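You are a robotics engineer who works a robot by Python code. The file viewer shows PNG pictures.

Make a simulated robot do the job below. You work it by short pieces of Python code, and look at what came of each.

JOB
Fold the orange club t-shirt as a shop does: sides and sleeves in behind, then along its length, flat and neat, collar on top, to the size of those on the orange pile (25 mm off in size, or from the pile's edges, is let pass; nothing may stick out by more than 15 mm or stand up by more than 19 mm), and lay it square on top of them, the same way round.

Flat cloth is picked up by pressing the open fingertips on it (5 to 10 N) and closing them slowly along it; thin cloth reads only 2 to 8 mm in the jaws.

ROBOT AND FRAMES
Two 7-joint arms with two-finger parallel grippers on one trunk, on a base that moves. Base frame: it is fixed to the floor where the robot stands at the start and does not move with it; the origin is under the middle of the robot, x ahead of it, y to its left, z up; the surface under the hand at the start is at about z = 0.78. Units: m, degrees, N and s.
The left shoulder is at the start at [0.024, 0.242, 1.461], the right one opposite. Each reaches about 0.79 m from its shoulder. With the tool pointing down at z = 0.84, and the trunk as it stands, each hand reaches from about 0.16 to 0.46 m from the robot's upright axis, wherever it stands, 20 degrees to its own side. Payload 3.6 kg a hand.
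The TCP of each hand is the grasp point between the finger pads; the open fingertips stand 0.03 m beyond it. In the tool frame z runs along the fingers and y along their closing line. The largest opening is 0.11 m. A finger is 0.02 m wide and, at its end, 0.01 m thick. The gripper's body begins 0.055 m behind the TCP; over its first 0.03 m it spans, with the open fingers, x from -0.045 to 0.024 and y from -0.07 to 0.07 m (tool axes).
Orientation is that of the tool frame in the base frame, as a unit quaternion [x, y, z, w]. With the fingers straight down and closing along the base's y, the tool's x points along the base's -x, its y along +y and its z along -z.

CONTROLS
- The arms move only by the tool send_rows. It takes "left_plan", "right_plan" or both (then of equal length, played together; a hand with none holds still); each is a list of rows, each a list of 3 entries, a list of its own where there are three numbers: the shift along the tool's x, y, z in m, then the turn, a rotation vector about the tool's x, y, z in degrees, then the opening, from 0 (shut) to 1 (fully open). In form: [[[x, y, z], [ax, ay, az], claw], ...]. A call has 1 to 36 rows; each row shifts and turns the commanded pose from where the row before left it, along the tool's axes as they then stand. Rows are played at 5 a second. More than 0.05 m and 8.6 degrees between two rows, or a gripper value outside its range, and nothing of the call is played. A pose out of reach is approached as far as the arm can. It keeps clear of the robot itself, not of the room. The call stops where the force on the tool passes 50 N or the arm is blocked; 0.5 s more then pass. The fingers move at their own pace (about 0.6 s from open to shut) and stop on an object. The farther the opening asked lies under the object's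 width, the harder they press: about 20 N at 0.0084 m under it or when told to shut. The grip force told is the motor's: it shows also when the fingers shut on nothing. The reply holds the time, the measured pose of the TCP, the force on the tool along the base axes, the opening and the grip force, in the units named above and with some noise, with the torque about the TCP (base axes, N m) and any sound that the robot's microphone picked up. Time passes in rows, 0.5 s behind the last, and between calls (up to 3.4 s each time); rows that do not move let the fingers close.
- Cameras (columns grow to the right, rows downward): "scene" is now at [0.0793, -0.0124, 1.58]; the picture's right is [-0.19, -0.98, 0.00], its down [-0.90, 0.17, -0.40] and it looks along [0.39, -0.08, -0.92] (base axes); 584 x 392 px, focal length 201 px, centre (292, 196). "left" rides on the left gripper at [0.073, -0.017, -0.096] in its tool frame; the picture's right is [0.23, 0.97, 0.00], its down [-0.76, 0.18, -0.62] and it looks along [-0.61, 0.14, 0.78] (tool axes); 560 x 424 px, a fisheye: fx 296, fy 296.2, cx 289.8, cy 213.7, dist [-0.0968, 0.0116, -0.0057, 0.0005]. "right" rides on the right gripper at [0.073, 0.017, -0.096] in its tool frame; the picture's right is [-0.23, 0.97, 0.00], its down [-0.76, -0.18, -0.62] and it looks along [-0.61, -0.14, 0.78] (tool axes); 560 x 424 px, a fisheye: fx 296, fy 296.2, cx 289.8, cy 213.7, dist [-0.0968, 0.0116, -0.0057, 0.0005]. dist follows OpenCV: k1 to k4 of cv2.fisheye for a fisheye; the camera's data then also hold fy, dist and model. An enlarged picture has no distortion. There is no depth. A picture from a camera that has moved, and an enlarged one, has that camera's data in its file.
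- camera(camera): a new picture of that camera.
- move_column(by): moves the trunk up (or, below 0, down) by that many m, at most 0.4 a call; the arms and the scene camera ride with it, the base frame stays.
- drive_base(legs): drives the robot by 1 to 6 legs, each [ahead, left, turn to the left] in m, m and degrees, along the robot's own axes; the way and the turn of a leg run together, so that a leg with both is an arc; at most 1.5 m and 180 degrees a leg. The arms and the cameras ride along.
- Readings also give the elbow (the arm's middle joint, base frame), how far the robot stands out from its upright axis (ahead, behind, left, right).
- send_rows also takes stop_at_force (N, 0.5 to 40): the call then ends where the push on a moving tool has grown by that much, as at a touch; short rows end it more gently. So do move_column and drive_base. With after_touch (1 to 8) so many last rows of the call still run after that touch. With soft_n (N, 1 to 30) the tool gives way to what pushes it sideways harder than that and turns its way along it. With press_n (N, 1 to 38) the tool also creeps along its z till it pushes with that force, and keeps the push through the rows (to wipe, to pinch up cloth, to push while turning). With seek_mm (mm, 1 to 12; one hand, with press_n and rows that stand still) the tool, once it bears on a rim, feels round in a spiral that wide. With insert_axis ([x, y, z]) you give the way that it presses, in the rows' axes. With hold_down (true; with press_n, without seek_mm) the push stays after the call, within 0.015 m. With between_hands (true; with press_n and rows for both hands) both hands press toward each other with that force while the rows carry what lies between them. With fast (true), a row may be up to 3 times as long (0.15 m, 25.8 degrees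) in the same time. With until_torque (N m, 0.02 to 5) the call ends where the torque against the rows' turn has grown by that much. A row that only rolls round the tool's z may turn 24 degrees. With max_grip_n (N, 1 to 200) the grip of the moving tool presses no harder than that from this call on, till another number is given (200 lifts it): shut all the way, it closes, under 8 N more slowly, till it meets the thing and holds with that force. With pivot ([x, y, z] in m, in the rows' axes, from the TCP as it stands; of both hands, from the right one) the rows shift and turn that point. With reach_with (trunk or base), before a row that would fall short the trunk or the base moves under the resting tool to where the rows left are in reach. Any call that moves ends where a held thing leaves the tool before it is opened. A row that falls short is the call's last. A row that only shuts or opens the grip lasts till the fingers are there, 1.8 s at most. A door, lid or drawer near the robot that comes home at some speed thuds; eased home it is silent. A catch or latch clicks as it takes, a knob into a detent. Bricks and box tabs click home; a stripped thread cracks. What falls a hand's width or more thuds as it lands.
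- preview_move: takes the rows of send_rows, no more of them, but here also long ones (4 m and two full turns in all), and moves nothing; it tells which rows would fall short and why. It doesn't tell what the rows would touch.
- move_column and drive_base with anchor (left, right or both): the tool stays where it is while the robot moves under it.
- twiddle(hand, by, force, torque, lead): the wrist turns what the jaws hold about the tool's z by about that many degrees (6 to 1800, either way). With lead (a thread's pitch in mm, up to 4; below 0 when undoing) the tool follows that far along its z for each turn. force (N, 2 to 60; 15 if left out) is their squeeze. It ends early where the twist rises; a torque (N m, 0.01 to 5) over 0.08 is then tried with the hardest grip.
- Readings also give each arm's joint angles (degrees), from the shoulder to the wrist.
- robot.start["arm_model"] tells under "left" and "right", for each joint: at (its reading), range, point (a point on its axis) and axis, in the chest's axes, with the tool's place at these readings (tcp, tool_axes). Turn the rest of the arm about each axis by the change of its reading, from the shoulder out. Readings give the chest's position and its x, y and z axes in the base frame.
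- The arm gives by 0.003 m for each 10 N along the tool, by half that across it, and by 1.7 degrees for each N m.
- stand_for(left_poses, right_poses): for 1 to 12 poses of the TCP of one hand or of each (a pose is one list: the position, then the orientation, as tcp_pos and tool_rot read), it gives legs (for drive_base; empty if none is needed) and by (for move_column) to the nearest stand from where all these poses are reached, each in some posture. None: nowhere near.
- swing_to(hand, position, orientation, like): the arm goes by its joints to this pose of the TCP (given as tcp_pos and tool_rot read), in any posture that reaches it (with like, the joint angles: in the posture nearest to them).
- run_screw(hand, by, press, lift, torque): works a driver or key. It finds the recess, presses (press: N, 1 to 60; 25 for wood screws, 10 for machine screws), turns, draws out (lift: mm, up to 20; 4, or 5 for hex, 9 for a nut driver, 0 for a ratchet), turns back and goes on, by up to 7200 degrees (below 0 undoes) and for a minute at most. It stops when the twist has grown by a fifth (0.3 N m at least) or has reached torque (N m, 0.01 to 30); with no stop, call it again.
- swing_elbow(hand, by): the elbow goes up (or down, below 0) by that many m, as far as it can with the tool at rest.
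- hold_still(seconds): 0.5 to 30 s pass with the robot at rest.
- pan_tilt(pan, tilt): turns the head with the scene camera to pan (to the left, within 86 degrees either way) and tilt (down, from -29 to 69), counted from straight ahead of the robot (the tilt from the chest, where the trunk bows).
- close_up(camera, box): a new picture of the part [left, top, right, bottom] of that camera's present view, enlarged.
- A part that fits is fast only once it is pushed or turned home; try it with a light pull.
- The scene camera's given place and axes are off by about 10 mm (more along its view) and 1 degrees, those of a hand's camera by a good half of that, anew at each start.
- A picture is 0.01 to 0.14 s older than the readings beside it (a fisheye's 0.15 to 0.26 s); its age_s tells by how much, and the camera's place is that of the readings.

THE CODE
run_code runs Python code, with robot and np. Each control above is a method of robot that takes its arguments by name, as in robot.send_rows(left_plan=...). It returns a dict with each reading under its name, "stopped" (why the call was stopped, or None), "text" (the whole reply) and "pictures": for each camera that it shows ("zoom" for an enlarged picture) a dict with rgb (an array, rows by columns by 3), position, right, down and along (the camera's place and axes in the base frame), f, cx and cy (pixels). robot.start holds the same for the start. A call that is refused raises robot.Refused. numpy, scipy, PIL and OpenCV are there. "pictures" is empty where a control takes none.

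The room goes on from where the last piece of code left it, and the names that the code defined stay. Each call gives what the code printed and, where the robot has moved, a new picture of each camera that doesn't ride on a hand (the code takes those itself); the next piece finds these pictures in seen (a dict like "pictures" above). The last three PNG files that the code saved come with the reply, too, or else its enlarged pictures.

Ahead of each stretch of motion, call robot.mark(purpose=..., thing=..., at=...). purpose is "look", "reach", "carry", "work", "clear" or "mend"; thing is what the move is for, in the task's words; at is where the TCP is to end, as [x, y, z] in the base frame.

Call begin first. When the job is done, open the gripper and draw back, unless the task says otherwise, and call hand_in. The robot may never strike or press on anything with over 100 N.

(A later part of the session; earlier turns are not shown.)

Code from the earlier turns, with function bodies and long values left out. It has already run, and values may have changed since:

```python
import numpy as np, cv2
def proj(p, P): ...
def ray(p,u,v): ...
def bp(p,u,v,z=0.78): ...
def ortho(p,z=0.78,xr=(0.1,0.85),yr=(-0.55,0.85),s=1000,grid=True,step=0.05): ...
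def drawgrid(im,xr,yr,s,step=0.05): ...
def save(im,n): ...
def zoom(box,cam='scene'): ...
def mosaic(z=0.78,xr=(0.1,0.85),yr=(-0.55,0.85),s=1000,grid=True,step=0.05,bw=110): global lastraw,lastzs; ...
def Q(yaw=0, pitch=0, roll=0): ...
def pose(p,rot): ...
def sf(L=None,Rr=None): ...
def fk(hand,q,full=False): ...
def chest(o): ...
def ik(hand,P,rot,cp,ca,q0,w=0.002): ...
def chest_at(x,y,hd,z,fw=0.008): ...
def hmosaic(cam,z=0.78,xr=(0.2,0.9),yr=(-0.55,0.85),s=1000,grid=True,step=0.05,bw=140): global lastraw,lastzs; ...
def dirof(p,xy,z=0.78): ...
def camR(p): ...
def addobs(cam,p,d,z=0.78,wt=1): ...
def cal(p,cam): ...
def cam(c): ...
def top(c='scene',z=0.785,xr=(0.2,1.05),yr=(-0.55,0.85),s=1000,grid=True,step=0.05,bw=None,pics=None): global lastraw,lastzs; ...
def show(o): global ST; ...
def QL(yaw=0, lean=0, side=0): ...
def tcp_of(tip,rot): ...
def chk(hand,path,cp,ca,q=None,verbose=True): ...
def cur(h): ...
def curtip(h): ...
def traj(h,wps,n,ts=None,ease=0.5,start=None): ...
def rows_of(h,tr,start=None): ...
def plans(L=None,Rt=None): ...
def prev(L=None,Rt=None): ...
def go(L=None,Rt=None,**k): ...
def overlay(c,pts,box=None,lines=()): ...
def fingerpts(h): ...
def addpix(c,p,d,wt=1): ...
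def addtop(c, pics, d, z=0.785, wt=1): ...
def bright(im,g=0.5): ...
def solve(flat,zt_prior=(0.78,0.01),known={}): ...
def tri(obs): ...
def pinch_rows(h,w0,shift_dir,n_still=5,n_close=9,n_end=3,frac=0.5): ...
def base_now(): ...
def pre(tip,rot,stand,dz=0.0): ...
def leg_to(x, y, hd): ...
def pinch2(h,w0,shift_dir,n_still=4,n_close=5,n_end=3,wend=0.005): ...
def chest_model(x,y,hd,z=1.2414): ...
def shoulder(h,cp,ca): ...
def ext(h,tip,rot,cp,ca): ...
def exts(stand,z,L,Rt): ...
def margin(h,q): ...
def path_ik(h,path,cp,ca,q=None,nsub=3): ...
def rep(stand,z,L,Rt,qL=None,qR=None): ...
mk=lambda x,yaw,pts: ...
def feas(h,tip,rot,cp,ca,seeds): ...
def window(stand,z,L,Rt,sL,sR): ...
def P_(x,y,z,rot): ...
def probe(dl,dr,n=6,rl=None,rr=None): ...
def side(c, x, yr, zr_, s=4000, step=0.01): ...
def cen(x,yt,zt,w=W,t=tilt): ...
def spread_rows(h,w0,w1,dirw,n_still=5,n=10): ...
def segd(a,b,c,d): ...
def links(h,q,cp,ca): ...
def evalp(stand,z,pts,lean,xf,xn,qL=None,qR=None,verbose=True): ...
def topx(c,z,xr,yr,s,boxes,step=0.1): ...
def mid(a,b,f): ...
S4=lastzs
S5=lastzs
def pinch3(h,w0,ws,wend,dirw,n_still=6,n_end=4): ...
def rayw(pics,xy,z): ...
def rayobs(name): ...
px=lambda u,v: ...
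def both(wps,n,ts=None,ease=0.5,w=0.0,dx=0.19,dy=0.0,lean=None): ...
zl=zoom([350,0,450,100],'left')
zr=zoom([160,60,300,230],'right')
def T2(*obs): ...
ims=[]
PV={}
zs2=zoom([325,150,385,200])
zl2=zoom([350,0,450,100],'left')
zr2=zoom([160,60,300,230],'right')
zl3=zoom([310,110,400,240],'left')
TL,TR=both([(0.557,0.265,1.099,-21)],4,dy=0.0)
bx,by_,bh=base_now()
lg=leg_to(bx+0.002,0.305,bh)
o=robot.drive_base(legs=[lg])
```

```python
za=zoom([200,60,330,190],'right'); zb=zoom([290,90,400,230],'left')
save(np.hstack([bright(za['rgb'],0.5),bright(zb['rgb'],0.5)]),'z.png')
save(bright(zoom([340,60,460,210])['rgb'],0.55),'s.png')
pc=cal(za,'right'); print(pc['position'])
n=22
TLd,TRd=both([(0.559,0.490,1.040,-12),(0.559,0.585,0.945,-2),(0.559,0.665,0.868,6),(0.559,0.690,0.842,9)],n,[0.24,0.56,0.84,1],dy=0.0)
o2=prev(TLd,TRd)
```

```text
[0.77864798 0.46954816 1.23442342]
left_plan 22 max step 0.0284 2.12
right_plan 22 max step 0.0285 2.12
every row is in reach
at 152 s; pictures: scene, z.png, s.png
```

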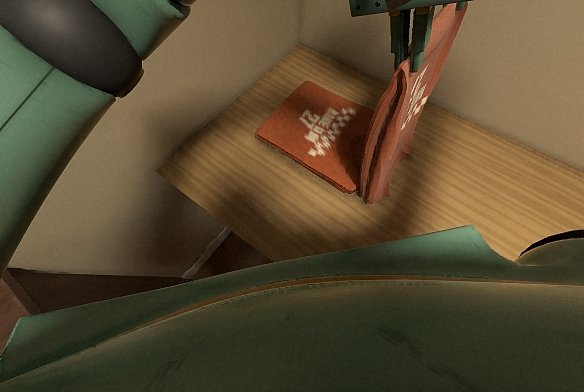

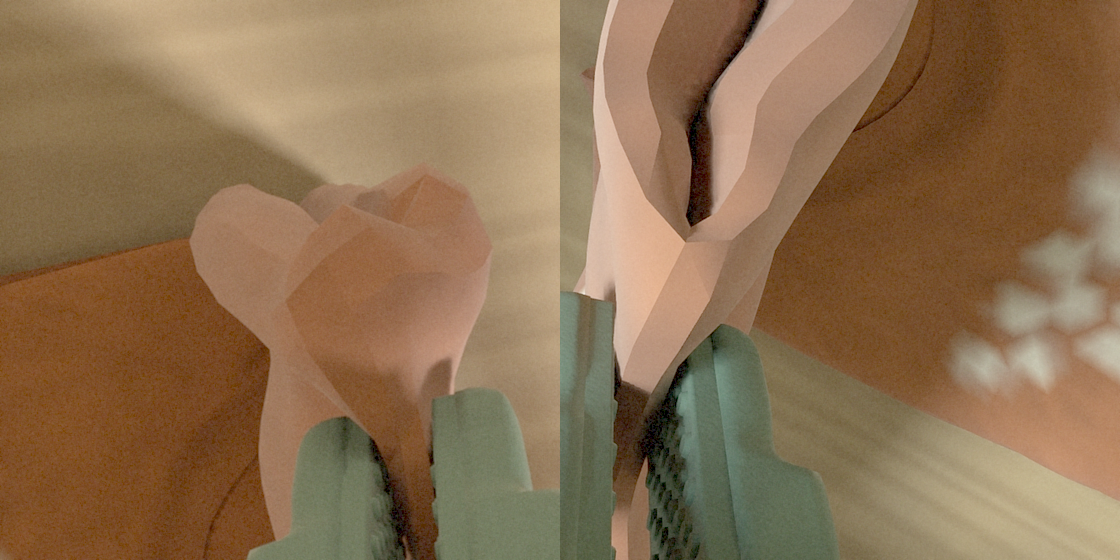

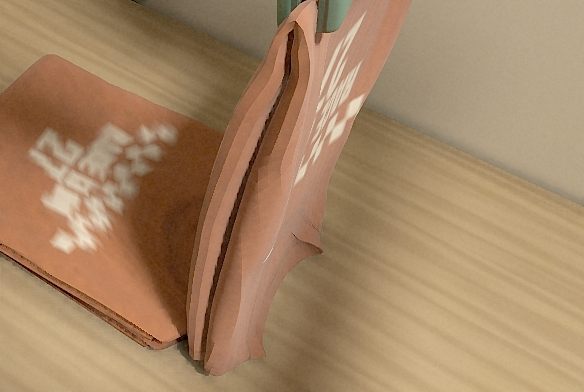

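```python
n=20
TLd,TRd=both([(0.559,0.490,1.042,-12),(0.559,0.585,0.947,-2),(0.559,0.655,0.878,5),(0.559,0.678,0.850,8)],n,[0.26,0.6,0.86,1],dy=0.0)
o2=prev(TLd,TRd)
if 'every row' in o2['text']:
    o=go(TLd,TRd)
    save(np.hstack([bright(cam('right')['rgb'],0.7),bright(cam('left')['rgb'],0.6)]),'r.png')
    save(bright(top(xr=(0.47,0.85),yr=(0.28,0.8),s=2200,step=0.02,z=0.825),0.7),'m.png')
```

```text
left_plan 20 max step 0.0296 2.19
right_plan 20 max step 0.0297 2.19
every row is in reach
left_plan 20 max step 0.0296 2.19
right_plan 20 max step 0.0297 2.19
stopped: None
  clock 156.1;  left_tcp_pos [0.55, 0.6731, 0.879];  left_tool_rot [0.01, 0.988, 0.066, 0.137];  left_contact_force [0.7, -0.9, -1.4];  left_gripper_width 0.0073;  left_finger_force 18.5;  left_joint angles [74.8, 4.5, -74.1, 79.7, 82.3, -104.1, 54.6];  left_elbow [0.2241, 0.7399, 1.0339];  right_tcp_pos [0.7394, 0.6723, 0.8792];  right_tool_rot [0.988, -0.01, 0.14, -0.068];  right_contact_force [-0.2, -0.6, 0.5];  right_gripper_width 0.0066;  right_finger_force 16.6;  right_joint angles [92.8, 18.6, -97.3, 56.9, 97.0, -82.9, -65.5];  right_elbow [0.632, 0.368, 1.1189];  left joints allow a turn about the tool's z of [220.0, -120.0];  right joints allow a turn about the tool's z of [240.0, -100.0];  trunk travel left (down, up) [-0.276, 0.487];  robot x, y, heading [0.1389, 0.31, 46.1];  stands out [0.71, 0.31, 0.31, 0.38];  chest position [0.1836, 0.3537, 1.1623];  head pan, tilt [-10.8, 66.3];
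tips [0.5582 0.6769 0.8504] [0.7477 0.6762 0.8507]
at 156 s; pictures: scene, r.png, m.png
```

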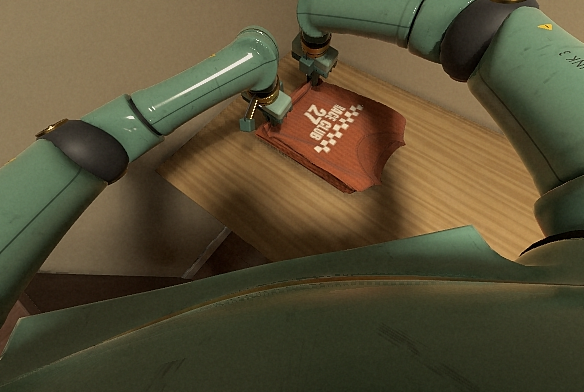

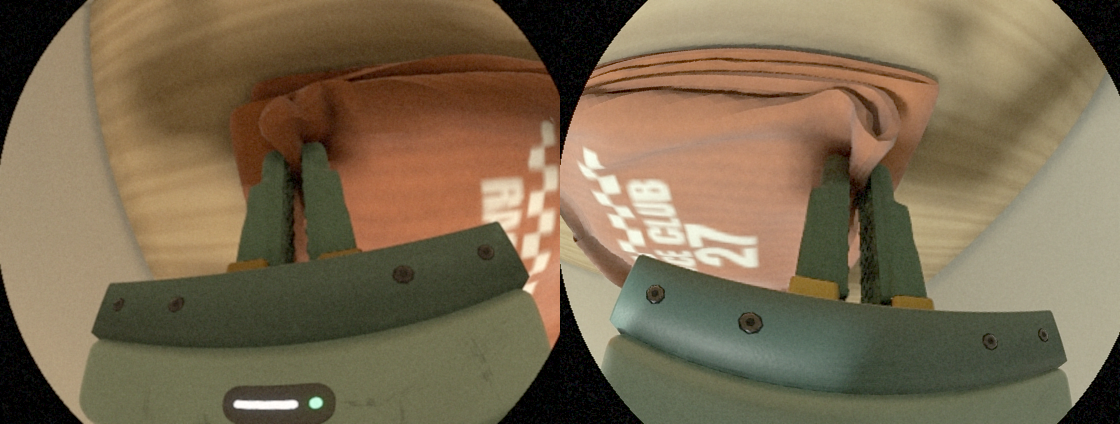

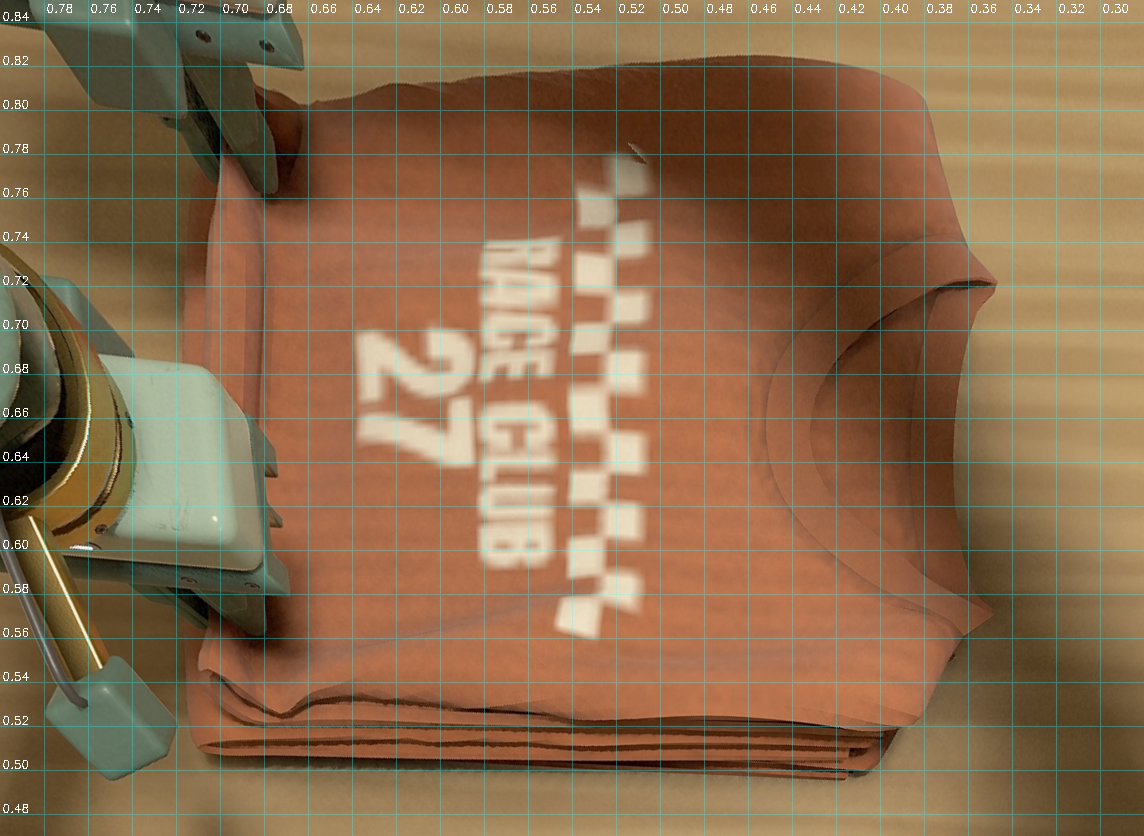

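```python
za=zoom([400,10,560,170],'right'); zb=zoom([0,20,180,200],'left')
save(np.hstack([bright(za['rgb'],0.5),bright(zb['rgb'],0.6)]),'z.png')
save(bright(zoom([340,100,420,200])['rgb'],0.6),'s.png')
save(np.vstack([bright(side('scene',0.519,(0.33,0.75),(0.77,0.88),s=3000),0.7),bright(side('right',0.787,(0.33,0.75),(0.77,0.88),s=3000),0.5),bright(side('left',0.519,(0.33,0.75),(0.77,0.88),s=3000),0.7)]),'v.png')
```

```text
at 156 s; pictures: z.png, s.png, v.png
```

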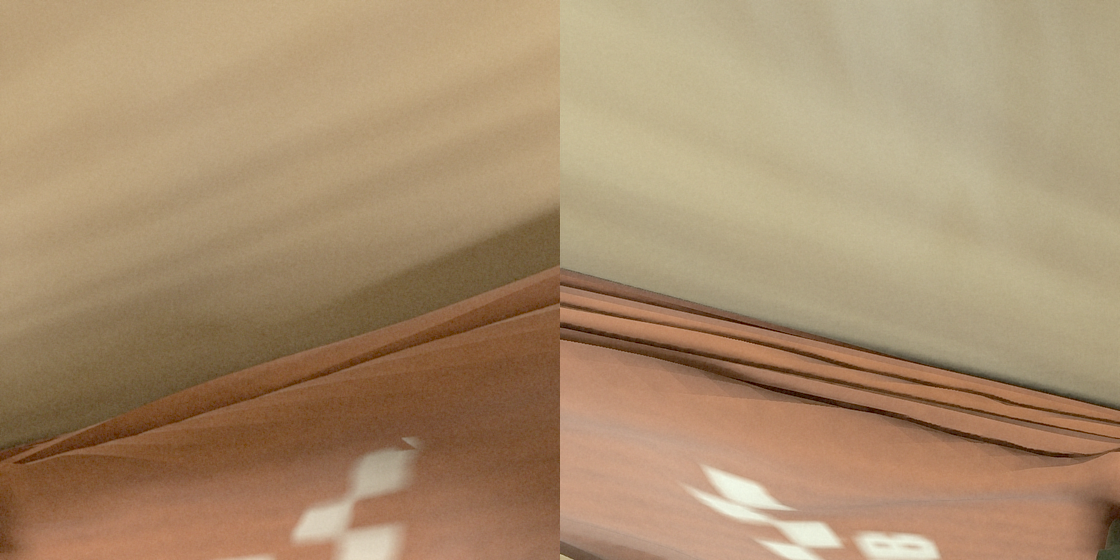

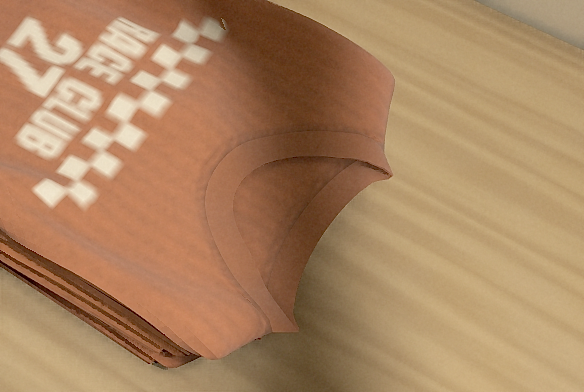

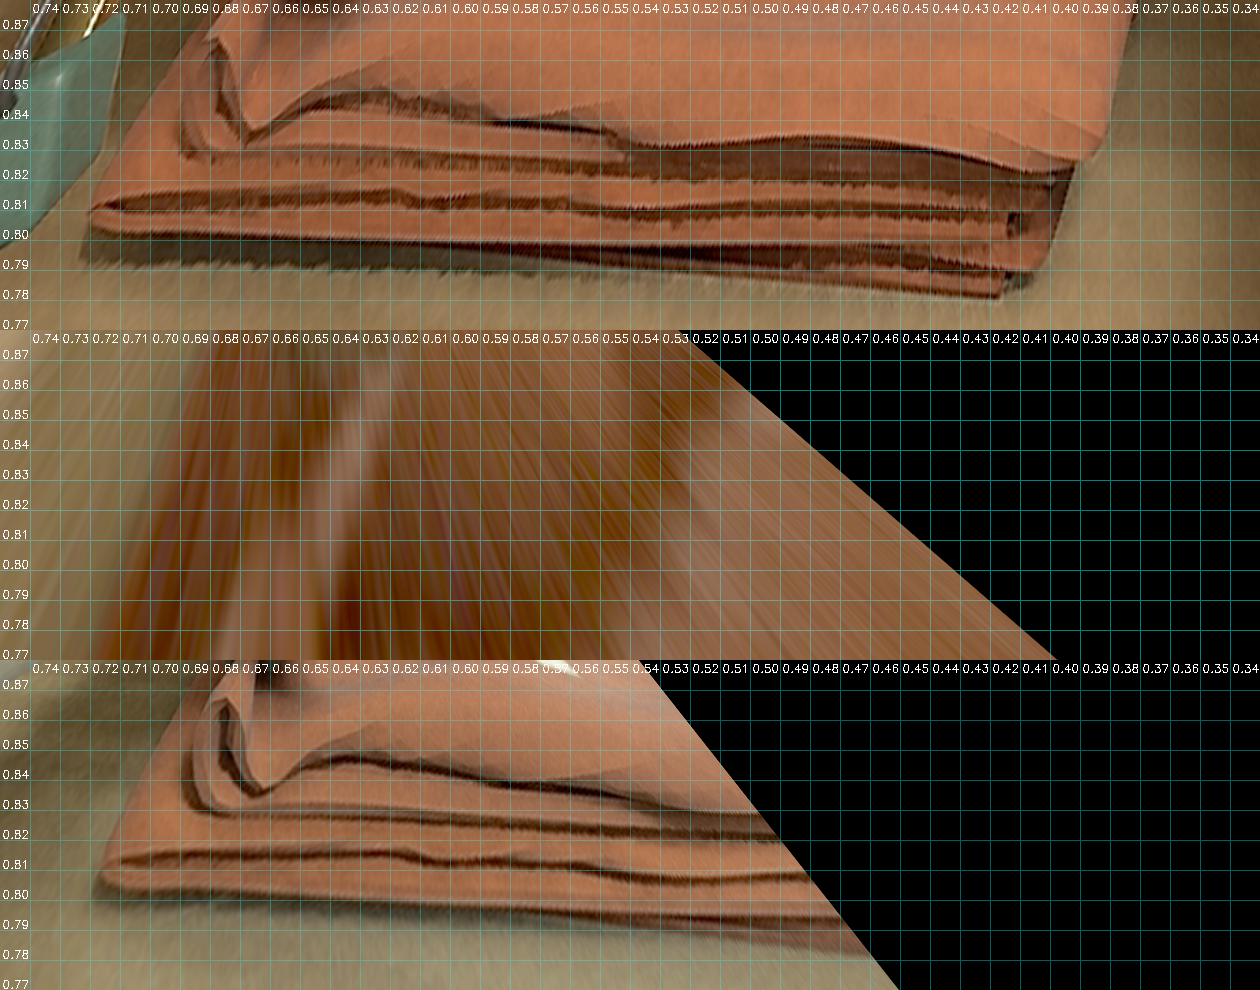

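```python
import inspect
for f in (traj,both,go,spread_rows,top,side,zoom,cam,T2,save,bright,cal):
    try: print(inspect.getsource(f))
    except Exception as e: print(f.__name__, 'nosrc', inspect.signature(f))
print(curtip('left'),curtip('right'))
ps=cam('scene'); pl=cam('left'); pr=cam('right')
print(type(ps), ps.keys() if isinstance(ps,dict) else None)
```

```text
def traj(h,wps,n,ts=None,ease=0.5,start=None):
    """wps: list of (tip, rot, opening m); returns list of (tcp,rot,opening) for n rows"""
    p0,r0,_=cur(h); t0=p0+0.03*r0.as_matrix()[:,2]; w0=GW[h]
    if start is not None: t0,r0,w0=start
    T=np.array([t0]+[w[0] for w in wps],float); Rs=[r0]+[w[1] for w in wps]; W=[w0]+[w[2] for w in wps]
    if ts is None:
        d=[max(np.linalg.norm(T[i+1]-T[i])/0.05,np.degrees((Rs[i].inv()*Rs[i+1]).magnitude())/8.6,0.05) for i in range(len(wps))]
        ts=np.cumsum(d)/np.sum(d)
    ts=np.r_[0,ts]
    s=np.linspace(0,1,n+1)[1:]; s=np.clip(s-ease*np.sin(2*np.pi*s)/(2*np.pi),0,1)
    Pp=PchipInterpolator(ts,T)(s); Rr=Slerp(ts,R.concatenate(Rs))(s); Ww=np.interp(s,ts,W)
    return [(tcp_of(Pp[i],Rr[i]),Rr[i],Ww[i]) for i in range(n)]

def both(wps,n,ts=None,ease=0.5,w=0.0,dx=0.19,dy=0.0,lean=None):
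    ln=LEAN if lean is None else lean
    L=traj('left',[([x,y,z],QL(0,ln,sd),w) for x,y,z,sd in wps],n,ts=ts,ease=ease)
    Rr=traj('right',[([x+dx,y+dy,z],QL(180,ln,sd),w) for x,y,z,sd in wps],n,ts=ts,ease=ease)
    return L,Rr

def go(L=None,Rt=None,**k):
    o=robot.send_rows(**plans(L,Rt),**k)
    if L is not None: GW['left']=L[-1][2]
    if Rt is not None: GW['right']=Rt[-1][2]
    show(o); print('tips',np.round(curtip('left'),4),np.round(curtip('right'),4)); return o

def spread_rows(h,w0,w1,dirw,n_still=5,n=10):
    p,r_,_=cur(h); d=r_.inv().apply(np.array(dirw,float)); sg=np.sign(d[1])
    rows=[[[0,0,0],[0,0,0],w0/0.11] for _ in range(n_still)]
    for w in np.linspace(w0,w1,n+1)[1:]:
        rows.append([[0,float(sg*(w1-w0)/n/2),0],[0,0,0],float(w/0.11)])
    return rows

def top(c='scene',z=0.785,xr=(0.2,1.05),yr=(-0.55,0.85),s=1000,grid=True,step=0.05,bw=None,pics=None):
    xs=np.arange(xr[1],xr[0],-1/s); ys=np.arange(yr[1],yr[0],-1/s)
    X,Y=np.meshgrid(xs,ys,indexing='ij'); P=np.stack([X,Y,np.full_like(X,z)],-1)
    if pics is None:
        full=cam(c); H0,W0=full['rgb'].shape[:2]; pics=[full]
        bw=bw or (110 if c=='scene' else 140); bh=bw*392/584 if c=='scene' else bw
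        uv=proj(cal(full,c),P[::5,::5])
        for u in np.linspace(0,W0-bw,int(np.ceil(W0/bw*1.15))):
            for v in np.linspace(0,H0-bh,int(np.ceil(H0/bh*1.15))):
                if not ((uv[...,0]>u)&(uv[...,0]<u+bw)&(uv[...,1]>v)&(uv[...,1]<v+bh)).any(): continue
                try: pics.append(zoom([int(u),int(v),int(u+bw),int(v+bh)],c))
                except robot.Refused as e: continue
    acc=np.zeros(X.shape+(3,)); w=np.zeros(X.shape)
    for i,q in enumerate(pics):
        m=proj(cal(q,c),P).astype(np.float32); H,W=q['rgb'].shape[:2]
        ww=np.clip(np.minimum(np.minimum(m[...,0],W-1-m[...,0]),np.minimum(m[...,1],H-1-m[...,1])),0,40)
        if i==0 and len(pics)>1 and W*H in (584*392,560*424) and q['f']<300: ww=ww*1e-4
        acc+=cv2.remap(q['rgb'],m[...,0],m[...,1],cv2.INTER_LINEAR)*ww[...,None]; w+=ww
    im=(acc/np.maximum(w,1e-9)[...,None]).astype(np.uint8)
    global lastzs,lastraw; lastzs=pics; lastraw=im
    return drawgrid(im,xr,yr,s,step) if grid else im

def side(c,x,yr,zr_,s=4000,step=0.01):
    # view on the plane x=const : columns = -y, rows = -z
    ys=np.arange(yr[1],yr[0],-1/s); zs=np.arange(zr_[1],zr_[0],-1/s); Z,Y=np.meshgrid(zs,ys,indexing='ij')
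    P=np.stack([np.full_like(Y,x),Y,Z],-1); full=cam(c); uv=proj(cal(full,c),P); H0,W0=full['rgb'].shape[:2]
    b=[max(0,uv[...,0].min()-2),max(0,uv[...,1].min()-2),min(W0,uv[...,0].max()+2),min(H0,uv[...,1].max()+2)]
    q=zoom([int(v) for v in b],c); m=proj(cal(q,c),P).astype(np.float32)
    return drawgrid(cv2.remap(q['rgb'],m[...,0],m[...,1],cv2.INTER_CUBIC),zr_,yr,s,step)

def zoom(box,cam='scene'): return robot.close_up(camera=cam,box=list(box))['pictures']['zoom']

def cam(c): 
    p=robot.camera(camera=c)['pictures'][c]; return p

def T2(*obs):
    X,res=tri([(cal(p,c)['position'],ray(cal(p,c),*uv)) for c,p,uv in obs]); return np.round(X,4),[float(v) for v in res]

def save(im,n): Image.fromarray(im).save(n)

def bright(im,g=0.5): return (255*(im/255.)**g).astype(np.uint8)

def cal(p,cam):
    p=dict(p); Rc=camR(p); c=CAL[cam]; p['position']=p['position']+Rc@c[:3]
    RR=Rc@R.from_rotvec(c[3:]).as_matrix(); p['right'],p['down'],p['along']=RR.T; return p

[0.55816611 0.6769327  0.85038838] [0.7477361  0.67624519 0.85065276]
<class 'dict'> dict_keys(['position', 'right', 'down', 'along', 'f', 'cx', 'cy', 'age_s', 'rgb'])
at 156 s; pictures: none, as the robot has not moved
```

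```python
im=top('scene',z=0.83,xr=(0.42,0.9),yr=(0.28,0.82),s=2000,step=0.05)
save(im,'a.png')
save(np.hstack([bright(pl['rgb'],0.7),bright(pr['rgb'],0.7)]),'b.png')
save(cv2.resize(ps['rgb'],None,fx=2,fy=2,interpolation=cv2.INTER_CUBIC),'c.png')
```

```text
at 156 s; pictures: a.png, b.png, c.png
```

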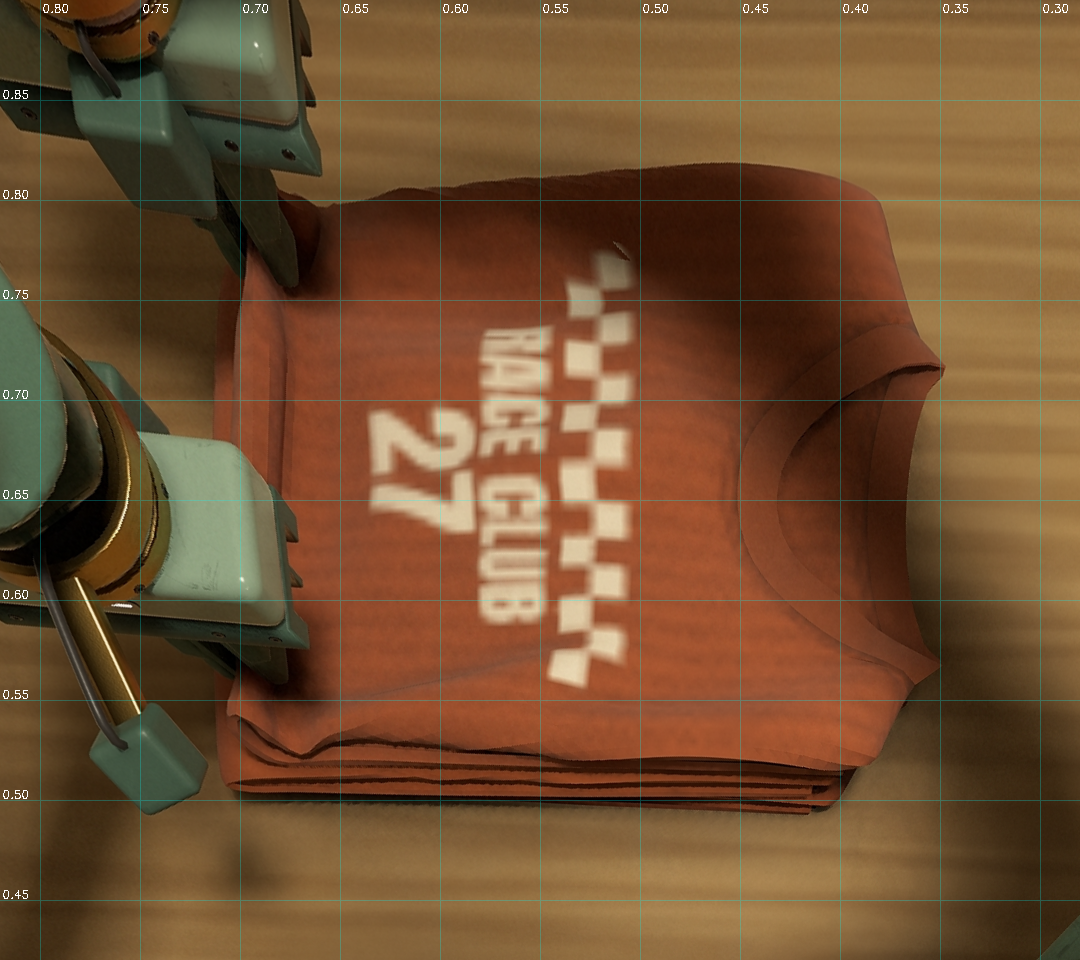

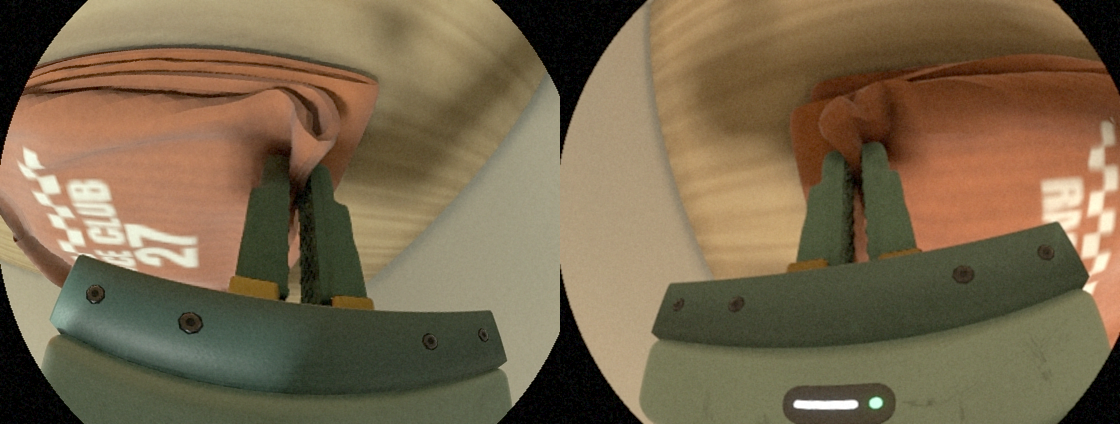

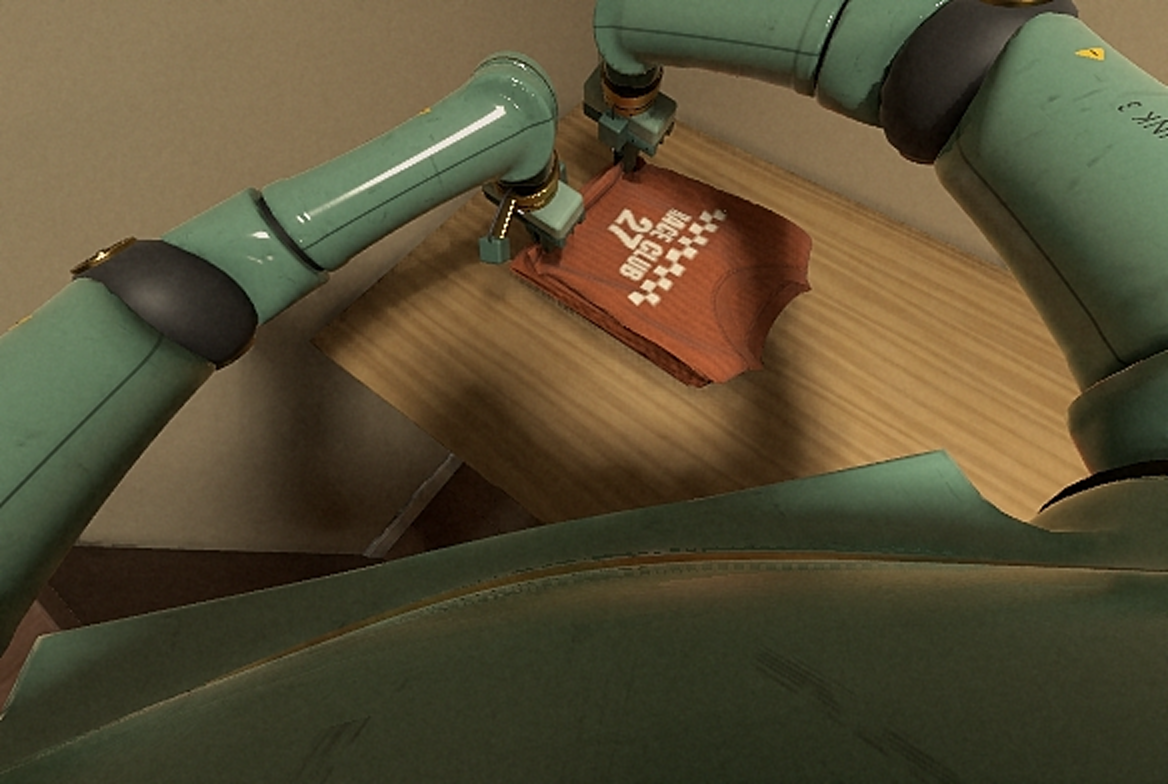

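```python
z1=zoom([0,90,140,300],'left'); z2=zoom([300,20,560,200],'right'); z3=zoom([330,85,420,160],'scene')
save(bright(z1['rgb'],0.7),'a.png'); save(bright(z2['rgb'],0.6),'b.png'); save(bright(z3['rgb'],0.55),'c.png')
print(z1['rgb'].shape,z2['rgb'].shape,z3['rgb'].shape)
```

```text
(560, 560, 3) (560, 560, 3) (392, 584, 3)
at 156 s; pictures: a.png, b.png, c.png
```

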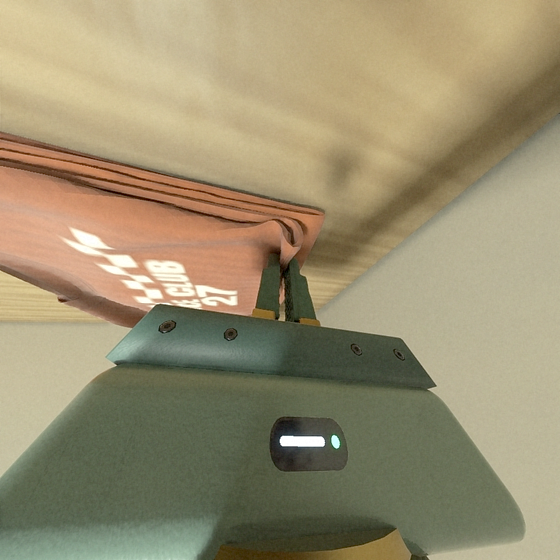

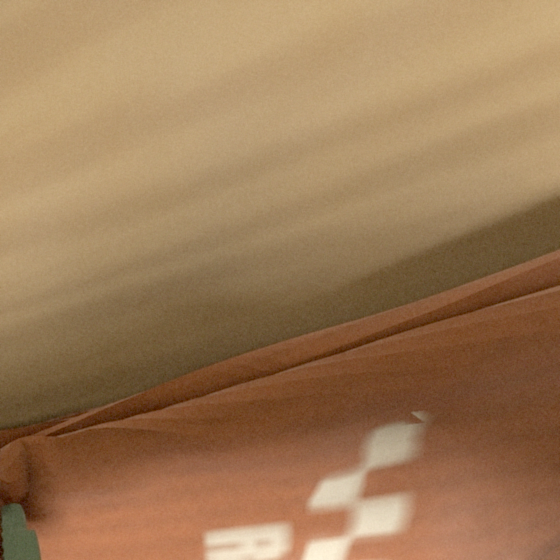

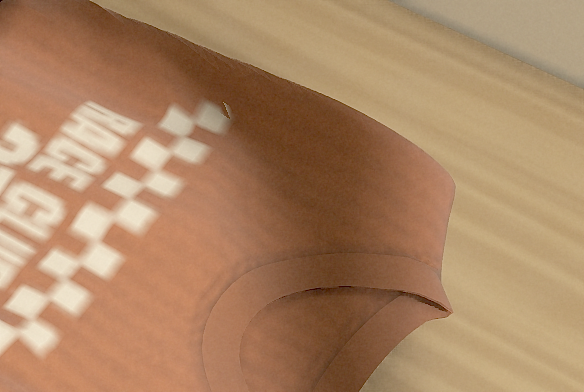

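```python
print(T2(('right',z2,(420,416)),('scene',z3,(226,108))))
print(T2(('right',z2,(420,416)),('scene',z3,(226,108)),('left',z1,(61,299))))
z4=zoom([0,200,70,290],'left'); z5=zoom([440,30,560,200],'right')
z6=zoom([0,60,110,180],'left')
save(bright(z4['rgb'],0.7),'a.png'); save(bright(z5['rgb'],0.6),'b.png'); save(bright(z6['rgb'],0.7),'c.png')
```

```text
(array([0.7575, 0.5073, 0.8451]), [0.9, 0.9])
(array([0.7136, 0.4709, 0.8497]), [51.2, 39.7, 73.5])
at 156 s; pictures: a.png, b.png, c.png
```

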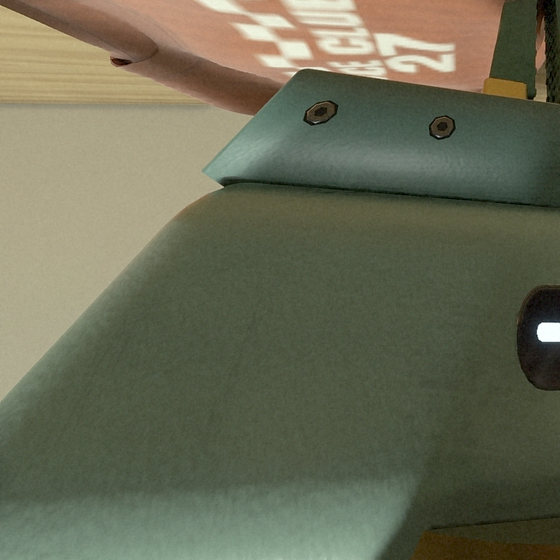

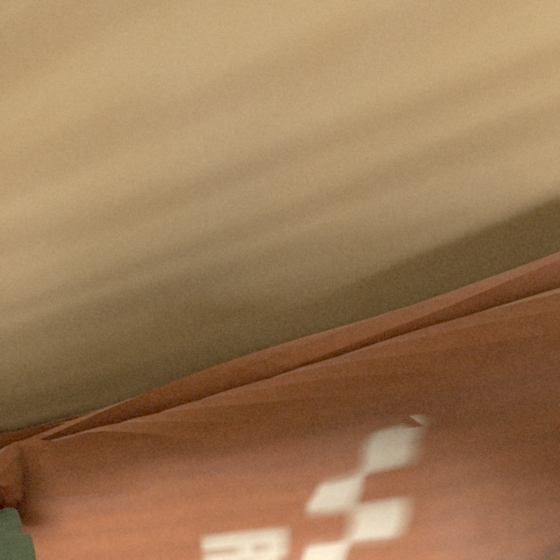

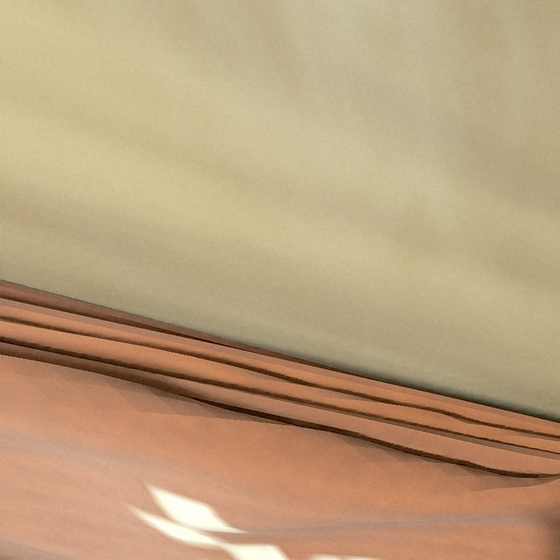

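```python
def hit(c,p,uv,axis,val):
    q=cal(p,c); d=ray(q,*uv); t=(val-q['position'][axis])/d[axis]; return np.round(q['position']+t*d,4)
for uv in [(130,70),(160,80),(200,96),(240,110),(262,113)]:
    print(uv,[hit('left',z4,uv,0,x) for x in (0.75,0.785)])
print('neck pt',T2(('left',z4,(113,62)),('scene',z3,(451,314))))
# far edge, scene silhouettes
for uv in [(100,10),(200,48),(300,88),(380,125),(430,160),(455,185)]:
    print(uv,[hit('scene',z3,uv,2,z) for z in (0.835,0.85,0.865)])
for uv in [(50,437),(200,398),(350,352),(450,322),(555,292)]:
    print('R top edge',uv,[hit('right',z5,uv,2,z) for z in (0.835,0.85,0.865)])
for uv in [(110,405),(200,370),(350,322),(450,295),(555,255)]:
    print('R hem edge',uv,[hit('right',z5,uv,2,z) for z in (0.82,0.835,0.85)])
print(cal(z5,'right')['position'],cal(z3,'scene')['position'],cal(z4,'left')['position'])
```

```text
(130, 70) [array([0.75  , 0.3344, 0.8199]), array([0.785 , 0.2969, 0.8055])]
(160, 80) [array([0.75  , 0.3612, 0.8291]), array([0.785 , 0.3268, 0.8158])]
(200, 96) [array([0.75  , 0.3984, 0.844 ]), array([0.785 , 0.3686, 0.8324])]
(240, 110) [array([0.75  , 0.4348, 0.857 ]), array([0.785 , 0.4093, 0.847 ])]
(262, 113) [array([0.75  , 0.4529, 0.8599]), array([0.785 , 0.4296, 0.8503])]
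neck pt (array([0.7233, 0.347 , 0.8233]), [0.9, 0.9])
(100, 10) [array([0.7967, 0.6067, 0.835 ]), array([0.7784, 0.6   , 0.85  ]), array([0.7602, 0.5933, 0.865 ])]
(200, 48) [array([0.8036, 0.5433, 0.835 ]), array([0.7851, 0.5388, 0.85  ]), array([0.7666, 0.5342, 0.865 ])]
(300, 88) [array([0.8088, 0.4816, 0.835 ]), array([0.7901, 0.4791, 0.85  ]), array([0.7715, 0.4766, 0.865 ])]
(380, 125) [array([0.8093, 0.4323, 0.835 ]), array([0.7907, 0.4314, 0.85  ]), array([0.772 , 0.4306, 0.865 ])]
(430, 160) [array([0.8015, 0.3988, 0.835 ]), array([0.7831, 0.3992, 0.85  ]), array([0.7647, 0.3995, 0.865 ])]
(455, 185) [array([0.7927, 0.3804, 0.835 ]), array([0.7746, 0.3814, 0.85  ]), array([0.7565, 0.3823, 0.865 ])]
R top edge (50, 437) [array([0.7835, 0.6411, 0.835 ]), array([0.7827, 0.6416, 0.85  ]), array([0.7819, 0.6421, 0.865 ])]
R top edge (200, 398) [array([0.7837, 0.5761, 0.835 ]), array([0.7829, 0.5829, 0.85  ]), array([0.7821, 0.5897, 0.865 ])]
R top edge (350, 352) [array([0.7862, 0.526 , 0.835 ]), array([0.7852, 0.5377, 0.85  ]), array([0.7841, 0.5493, 0.865 ])]
R top edge (450, 322) [array([0.7874, 0.4986, 0.835 ]), array([0.7863, 0.5129, 0.85  ]), array([0.7851, 0.5272, 0.865 ])]
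R top edge (555, 292) [array([0.7881, 0.4736, 0.835 ]), array([0.7868, 0.4904, 0.85  ]), array([0.7856, 0.5071, 0.865 ])]
R hem edge (110, 405) [array([0.7918, 0.6094, 0.82  ]), array([0.7904, 0.6126, 0.835 ]), array([0.7889, 0.6159, 0.85  ])]
R hem edge (200, 370) [array([0.7962, 0.57  , 0.82  ]), array([0.7943, 0.5767, 0.835 ]), array([0.7925, 0.5834, 0.85  ])]
R hem edge (350, 322) [array([0.7983, 0.5166, 0.82  ]), array([0.7963, 0.528 , 0.835 ]), array([0.7942, 0.5395, 0.85  ])]
R hem edge (450, 295) [array([0.7978, 0.4869, 0.82  ]), array([0.7958, 0.501 , 0.835 ]), array([0.7938, 0.5151, 0.85  ])]
R hem edge (555, 255) [array([0.8009, 0.461 , 0.82  ]), array([0.7987, 0.4774, 0.835 ]), array([0.7964, 0.4938, 0.85  ])]
[0.77540693 0.64613247 0.98967961] [0.25702639 0.40823013 1.27873315] [0.45900742 0.64656418 0.94000899]
at 156 s; pictures: none, as the robot has not moved
```

```python
import os,glob,time
for f in sorted(glob.glob('*.png'),key=os.path.getmtime)[-25:]: print(f,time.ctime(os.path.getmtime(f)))
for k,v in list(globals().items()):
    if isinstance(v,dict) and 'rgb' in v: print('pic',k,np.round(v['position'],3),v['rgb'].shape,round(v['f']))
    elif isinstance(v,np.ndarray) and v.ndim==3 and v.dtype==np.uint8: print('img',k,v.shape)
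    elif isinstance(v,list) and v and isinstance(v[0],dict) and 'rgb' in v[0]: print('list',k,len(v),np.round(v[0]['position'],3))
```

```text
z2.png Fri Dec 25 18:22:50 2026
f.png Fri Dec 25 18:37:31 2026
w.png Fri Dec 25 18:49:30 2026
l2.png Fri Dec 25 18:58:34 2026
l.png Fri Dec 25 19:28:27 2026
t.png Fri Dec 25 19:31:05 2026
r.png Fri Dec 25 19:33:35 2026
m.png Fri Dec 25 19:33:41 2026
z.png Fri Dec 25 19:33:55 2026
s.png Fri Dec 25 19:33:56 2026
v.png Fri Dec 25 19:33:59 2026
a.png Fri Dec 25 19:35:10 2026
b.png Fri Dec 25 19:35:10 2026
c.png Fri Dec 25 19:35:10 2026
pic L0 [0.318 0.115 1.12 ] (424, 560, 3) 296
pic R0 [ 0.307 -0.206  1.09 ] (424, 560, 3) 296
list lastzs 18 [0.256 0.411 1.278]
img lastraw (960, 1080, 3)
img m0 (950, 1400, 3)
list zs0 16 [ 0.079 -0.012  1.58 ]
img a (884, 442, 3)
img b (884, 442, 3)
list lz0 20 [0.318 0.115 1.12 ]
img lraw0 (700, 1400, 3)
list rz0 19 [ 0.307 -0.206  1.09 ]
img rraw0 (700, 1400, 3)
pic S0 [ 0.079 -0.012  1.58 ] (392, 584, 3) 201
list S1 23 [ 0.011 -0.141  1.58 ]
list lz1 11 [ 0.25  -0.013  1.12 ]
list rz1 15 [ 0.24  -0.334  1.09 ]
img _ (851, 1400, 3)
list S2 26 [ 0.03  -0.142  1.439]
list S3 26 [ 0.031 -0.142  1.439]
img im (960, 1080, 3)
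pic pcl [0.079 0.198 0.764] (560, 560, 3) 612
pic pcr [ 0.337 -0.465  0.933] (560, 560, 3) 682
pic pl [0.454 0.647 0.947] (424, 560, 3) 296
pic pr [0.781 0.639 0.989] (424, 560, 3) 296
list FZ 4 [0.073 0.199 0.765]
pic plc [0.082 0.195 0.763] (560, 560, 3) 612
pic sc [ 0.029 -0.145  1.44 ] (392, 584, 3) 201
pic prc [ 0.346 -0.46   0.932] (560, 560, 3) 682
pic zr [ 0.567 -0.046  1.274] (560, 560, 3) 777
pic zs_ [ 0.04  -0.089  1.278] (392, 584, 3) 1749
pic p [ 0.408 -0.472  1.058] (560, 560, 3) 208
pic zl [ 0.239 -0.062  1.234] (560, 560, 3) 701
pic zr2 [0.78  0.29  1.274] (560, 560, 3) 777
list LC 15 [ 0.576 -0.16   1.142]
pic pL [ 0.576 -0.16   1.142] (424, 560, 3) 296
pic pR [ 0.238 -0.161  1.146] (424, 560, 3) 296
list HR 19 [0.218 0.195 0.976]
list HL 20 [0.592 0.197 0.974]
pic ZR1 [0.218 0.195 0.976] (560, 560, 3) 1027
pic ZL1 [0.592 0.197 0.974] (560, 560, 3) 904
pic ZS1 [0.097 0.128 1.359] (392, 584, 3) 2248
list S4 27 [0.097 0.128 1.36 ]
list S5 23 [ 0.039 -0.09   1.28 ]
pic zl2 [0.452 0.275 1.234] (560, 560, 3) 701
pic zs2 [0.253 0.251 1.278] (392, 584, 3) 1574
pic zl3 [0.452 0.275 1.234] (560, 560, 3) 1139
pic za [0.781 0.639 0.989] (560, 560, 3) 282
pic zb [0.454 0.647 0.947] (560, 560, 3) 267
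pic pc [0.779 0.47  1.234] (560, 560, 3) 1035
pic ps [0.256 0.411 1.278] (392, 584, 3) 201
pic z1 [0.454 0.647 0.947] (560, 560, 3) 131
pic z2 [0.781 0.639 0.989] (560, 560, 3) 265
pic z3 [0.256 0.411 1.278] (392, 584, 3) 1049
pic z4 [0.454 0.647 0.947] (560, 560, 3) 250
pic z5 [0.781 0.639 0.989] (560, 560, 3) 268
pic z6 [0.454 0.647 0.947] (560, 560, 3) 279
at 156 s; pictures: none, as the robot has not moved
```

```python
save(top('scene',z=0.79,xr=(0.2,0.62),yr=(-0.35,0.35),s=1600,pics=S5),'a.png')
save(np.hstack([bright(zl3['rgb'],0.6),bright(pc['rgb'],0.6)]),'b.png')
save(np.hstack([bright(zl['rgb'],0.6),bright(zr['rgb'],0.6)]),'c.png')
```

```text
at 156 s; pictures: a.png, b.png, c.png
```

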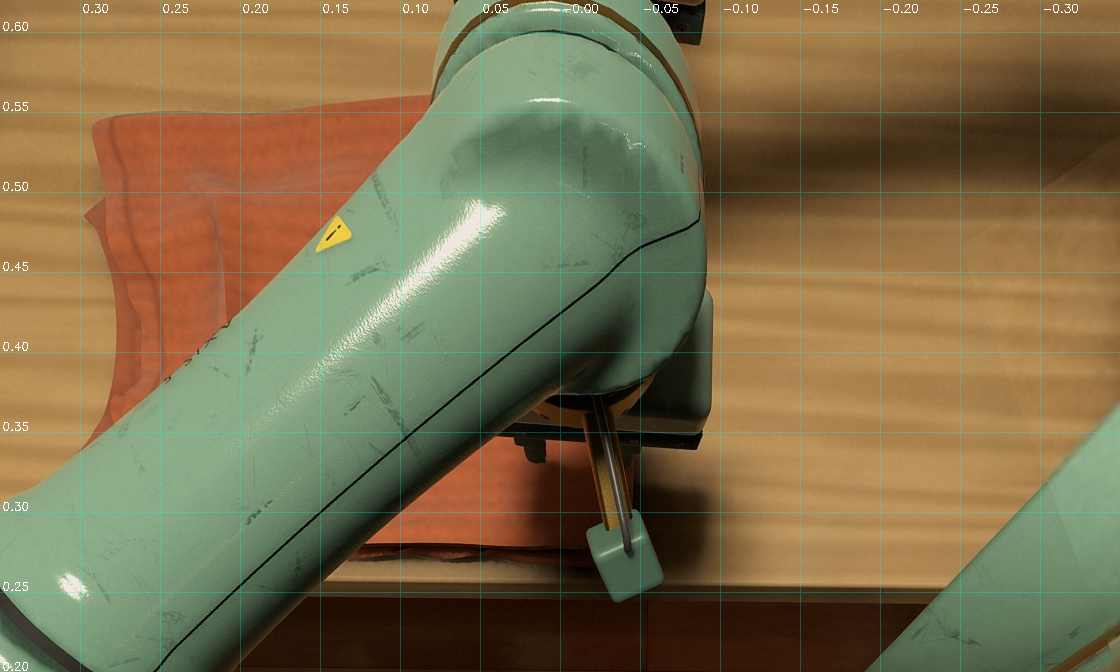

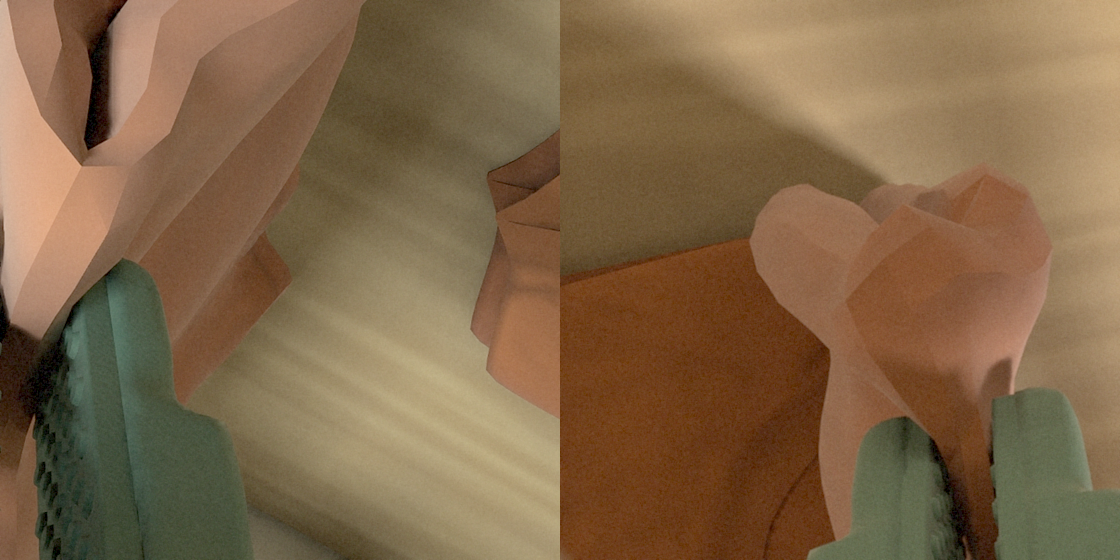

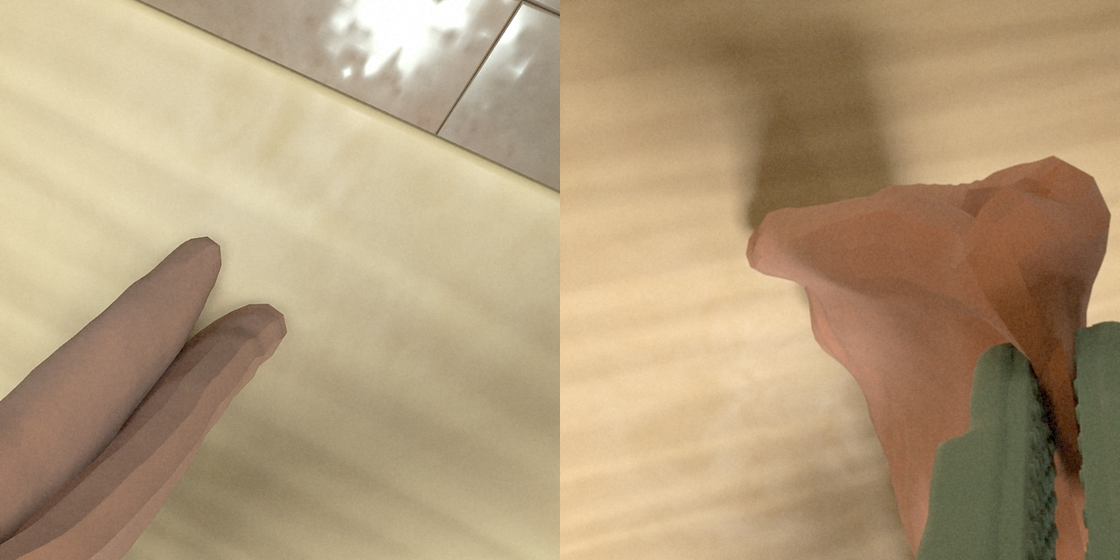

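```python
z7=zoom([325,165,385,205],'scene'); save(bright(z7['rgb'],0.55),'a.png')
z8=zoom([375,110,420,155],'scene'); save(bright(z8['rgb'],0.55),'b.png')
save(top('scene',z=0.80,xr=(0.2,0.62),yr=(0.0,0.40),s=2200,pics=S4),'c.png')
```

```text
at 156 s; pictures: a.png, b.png, c.png
```

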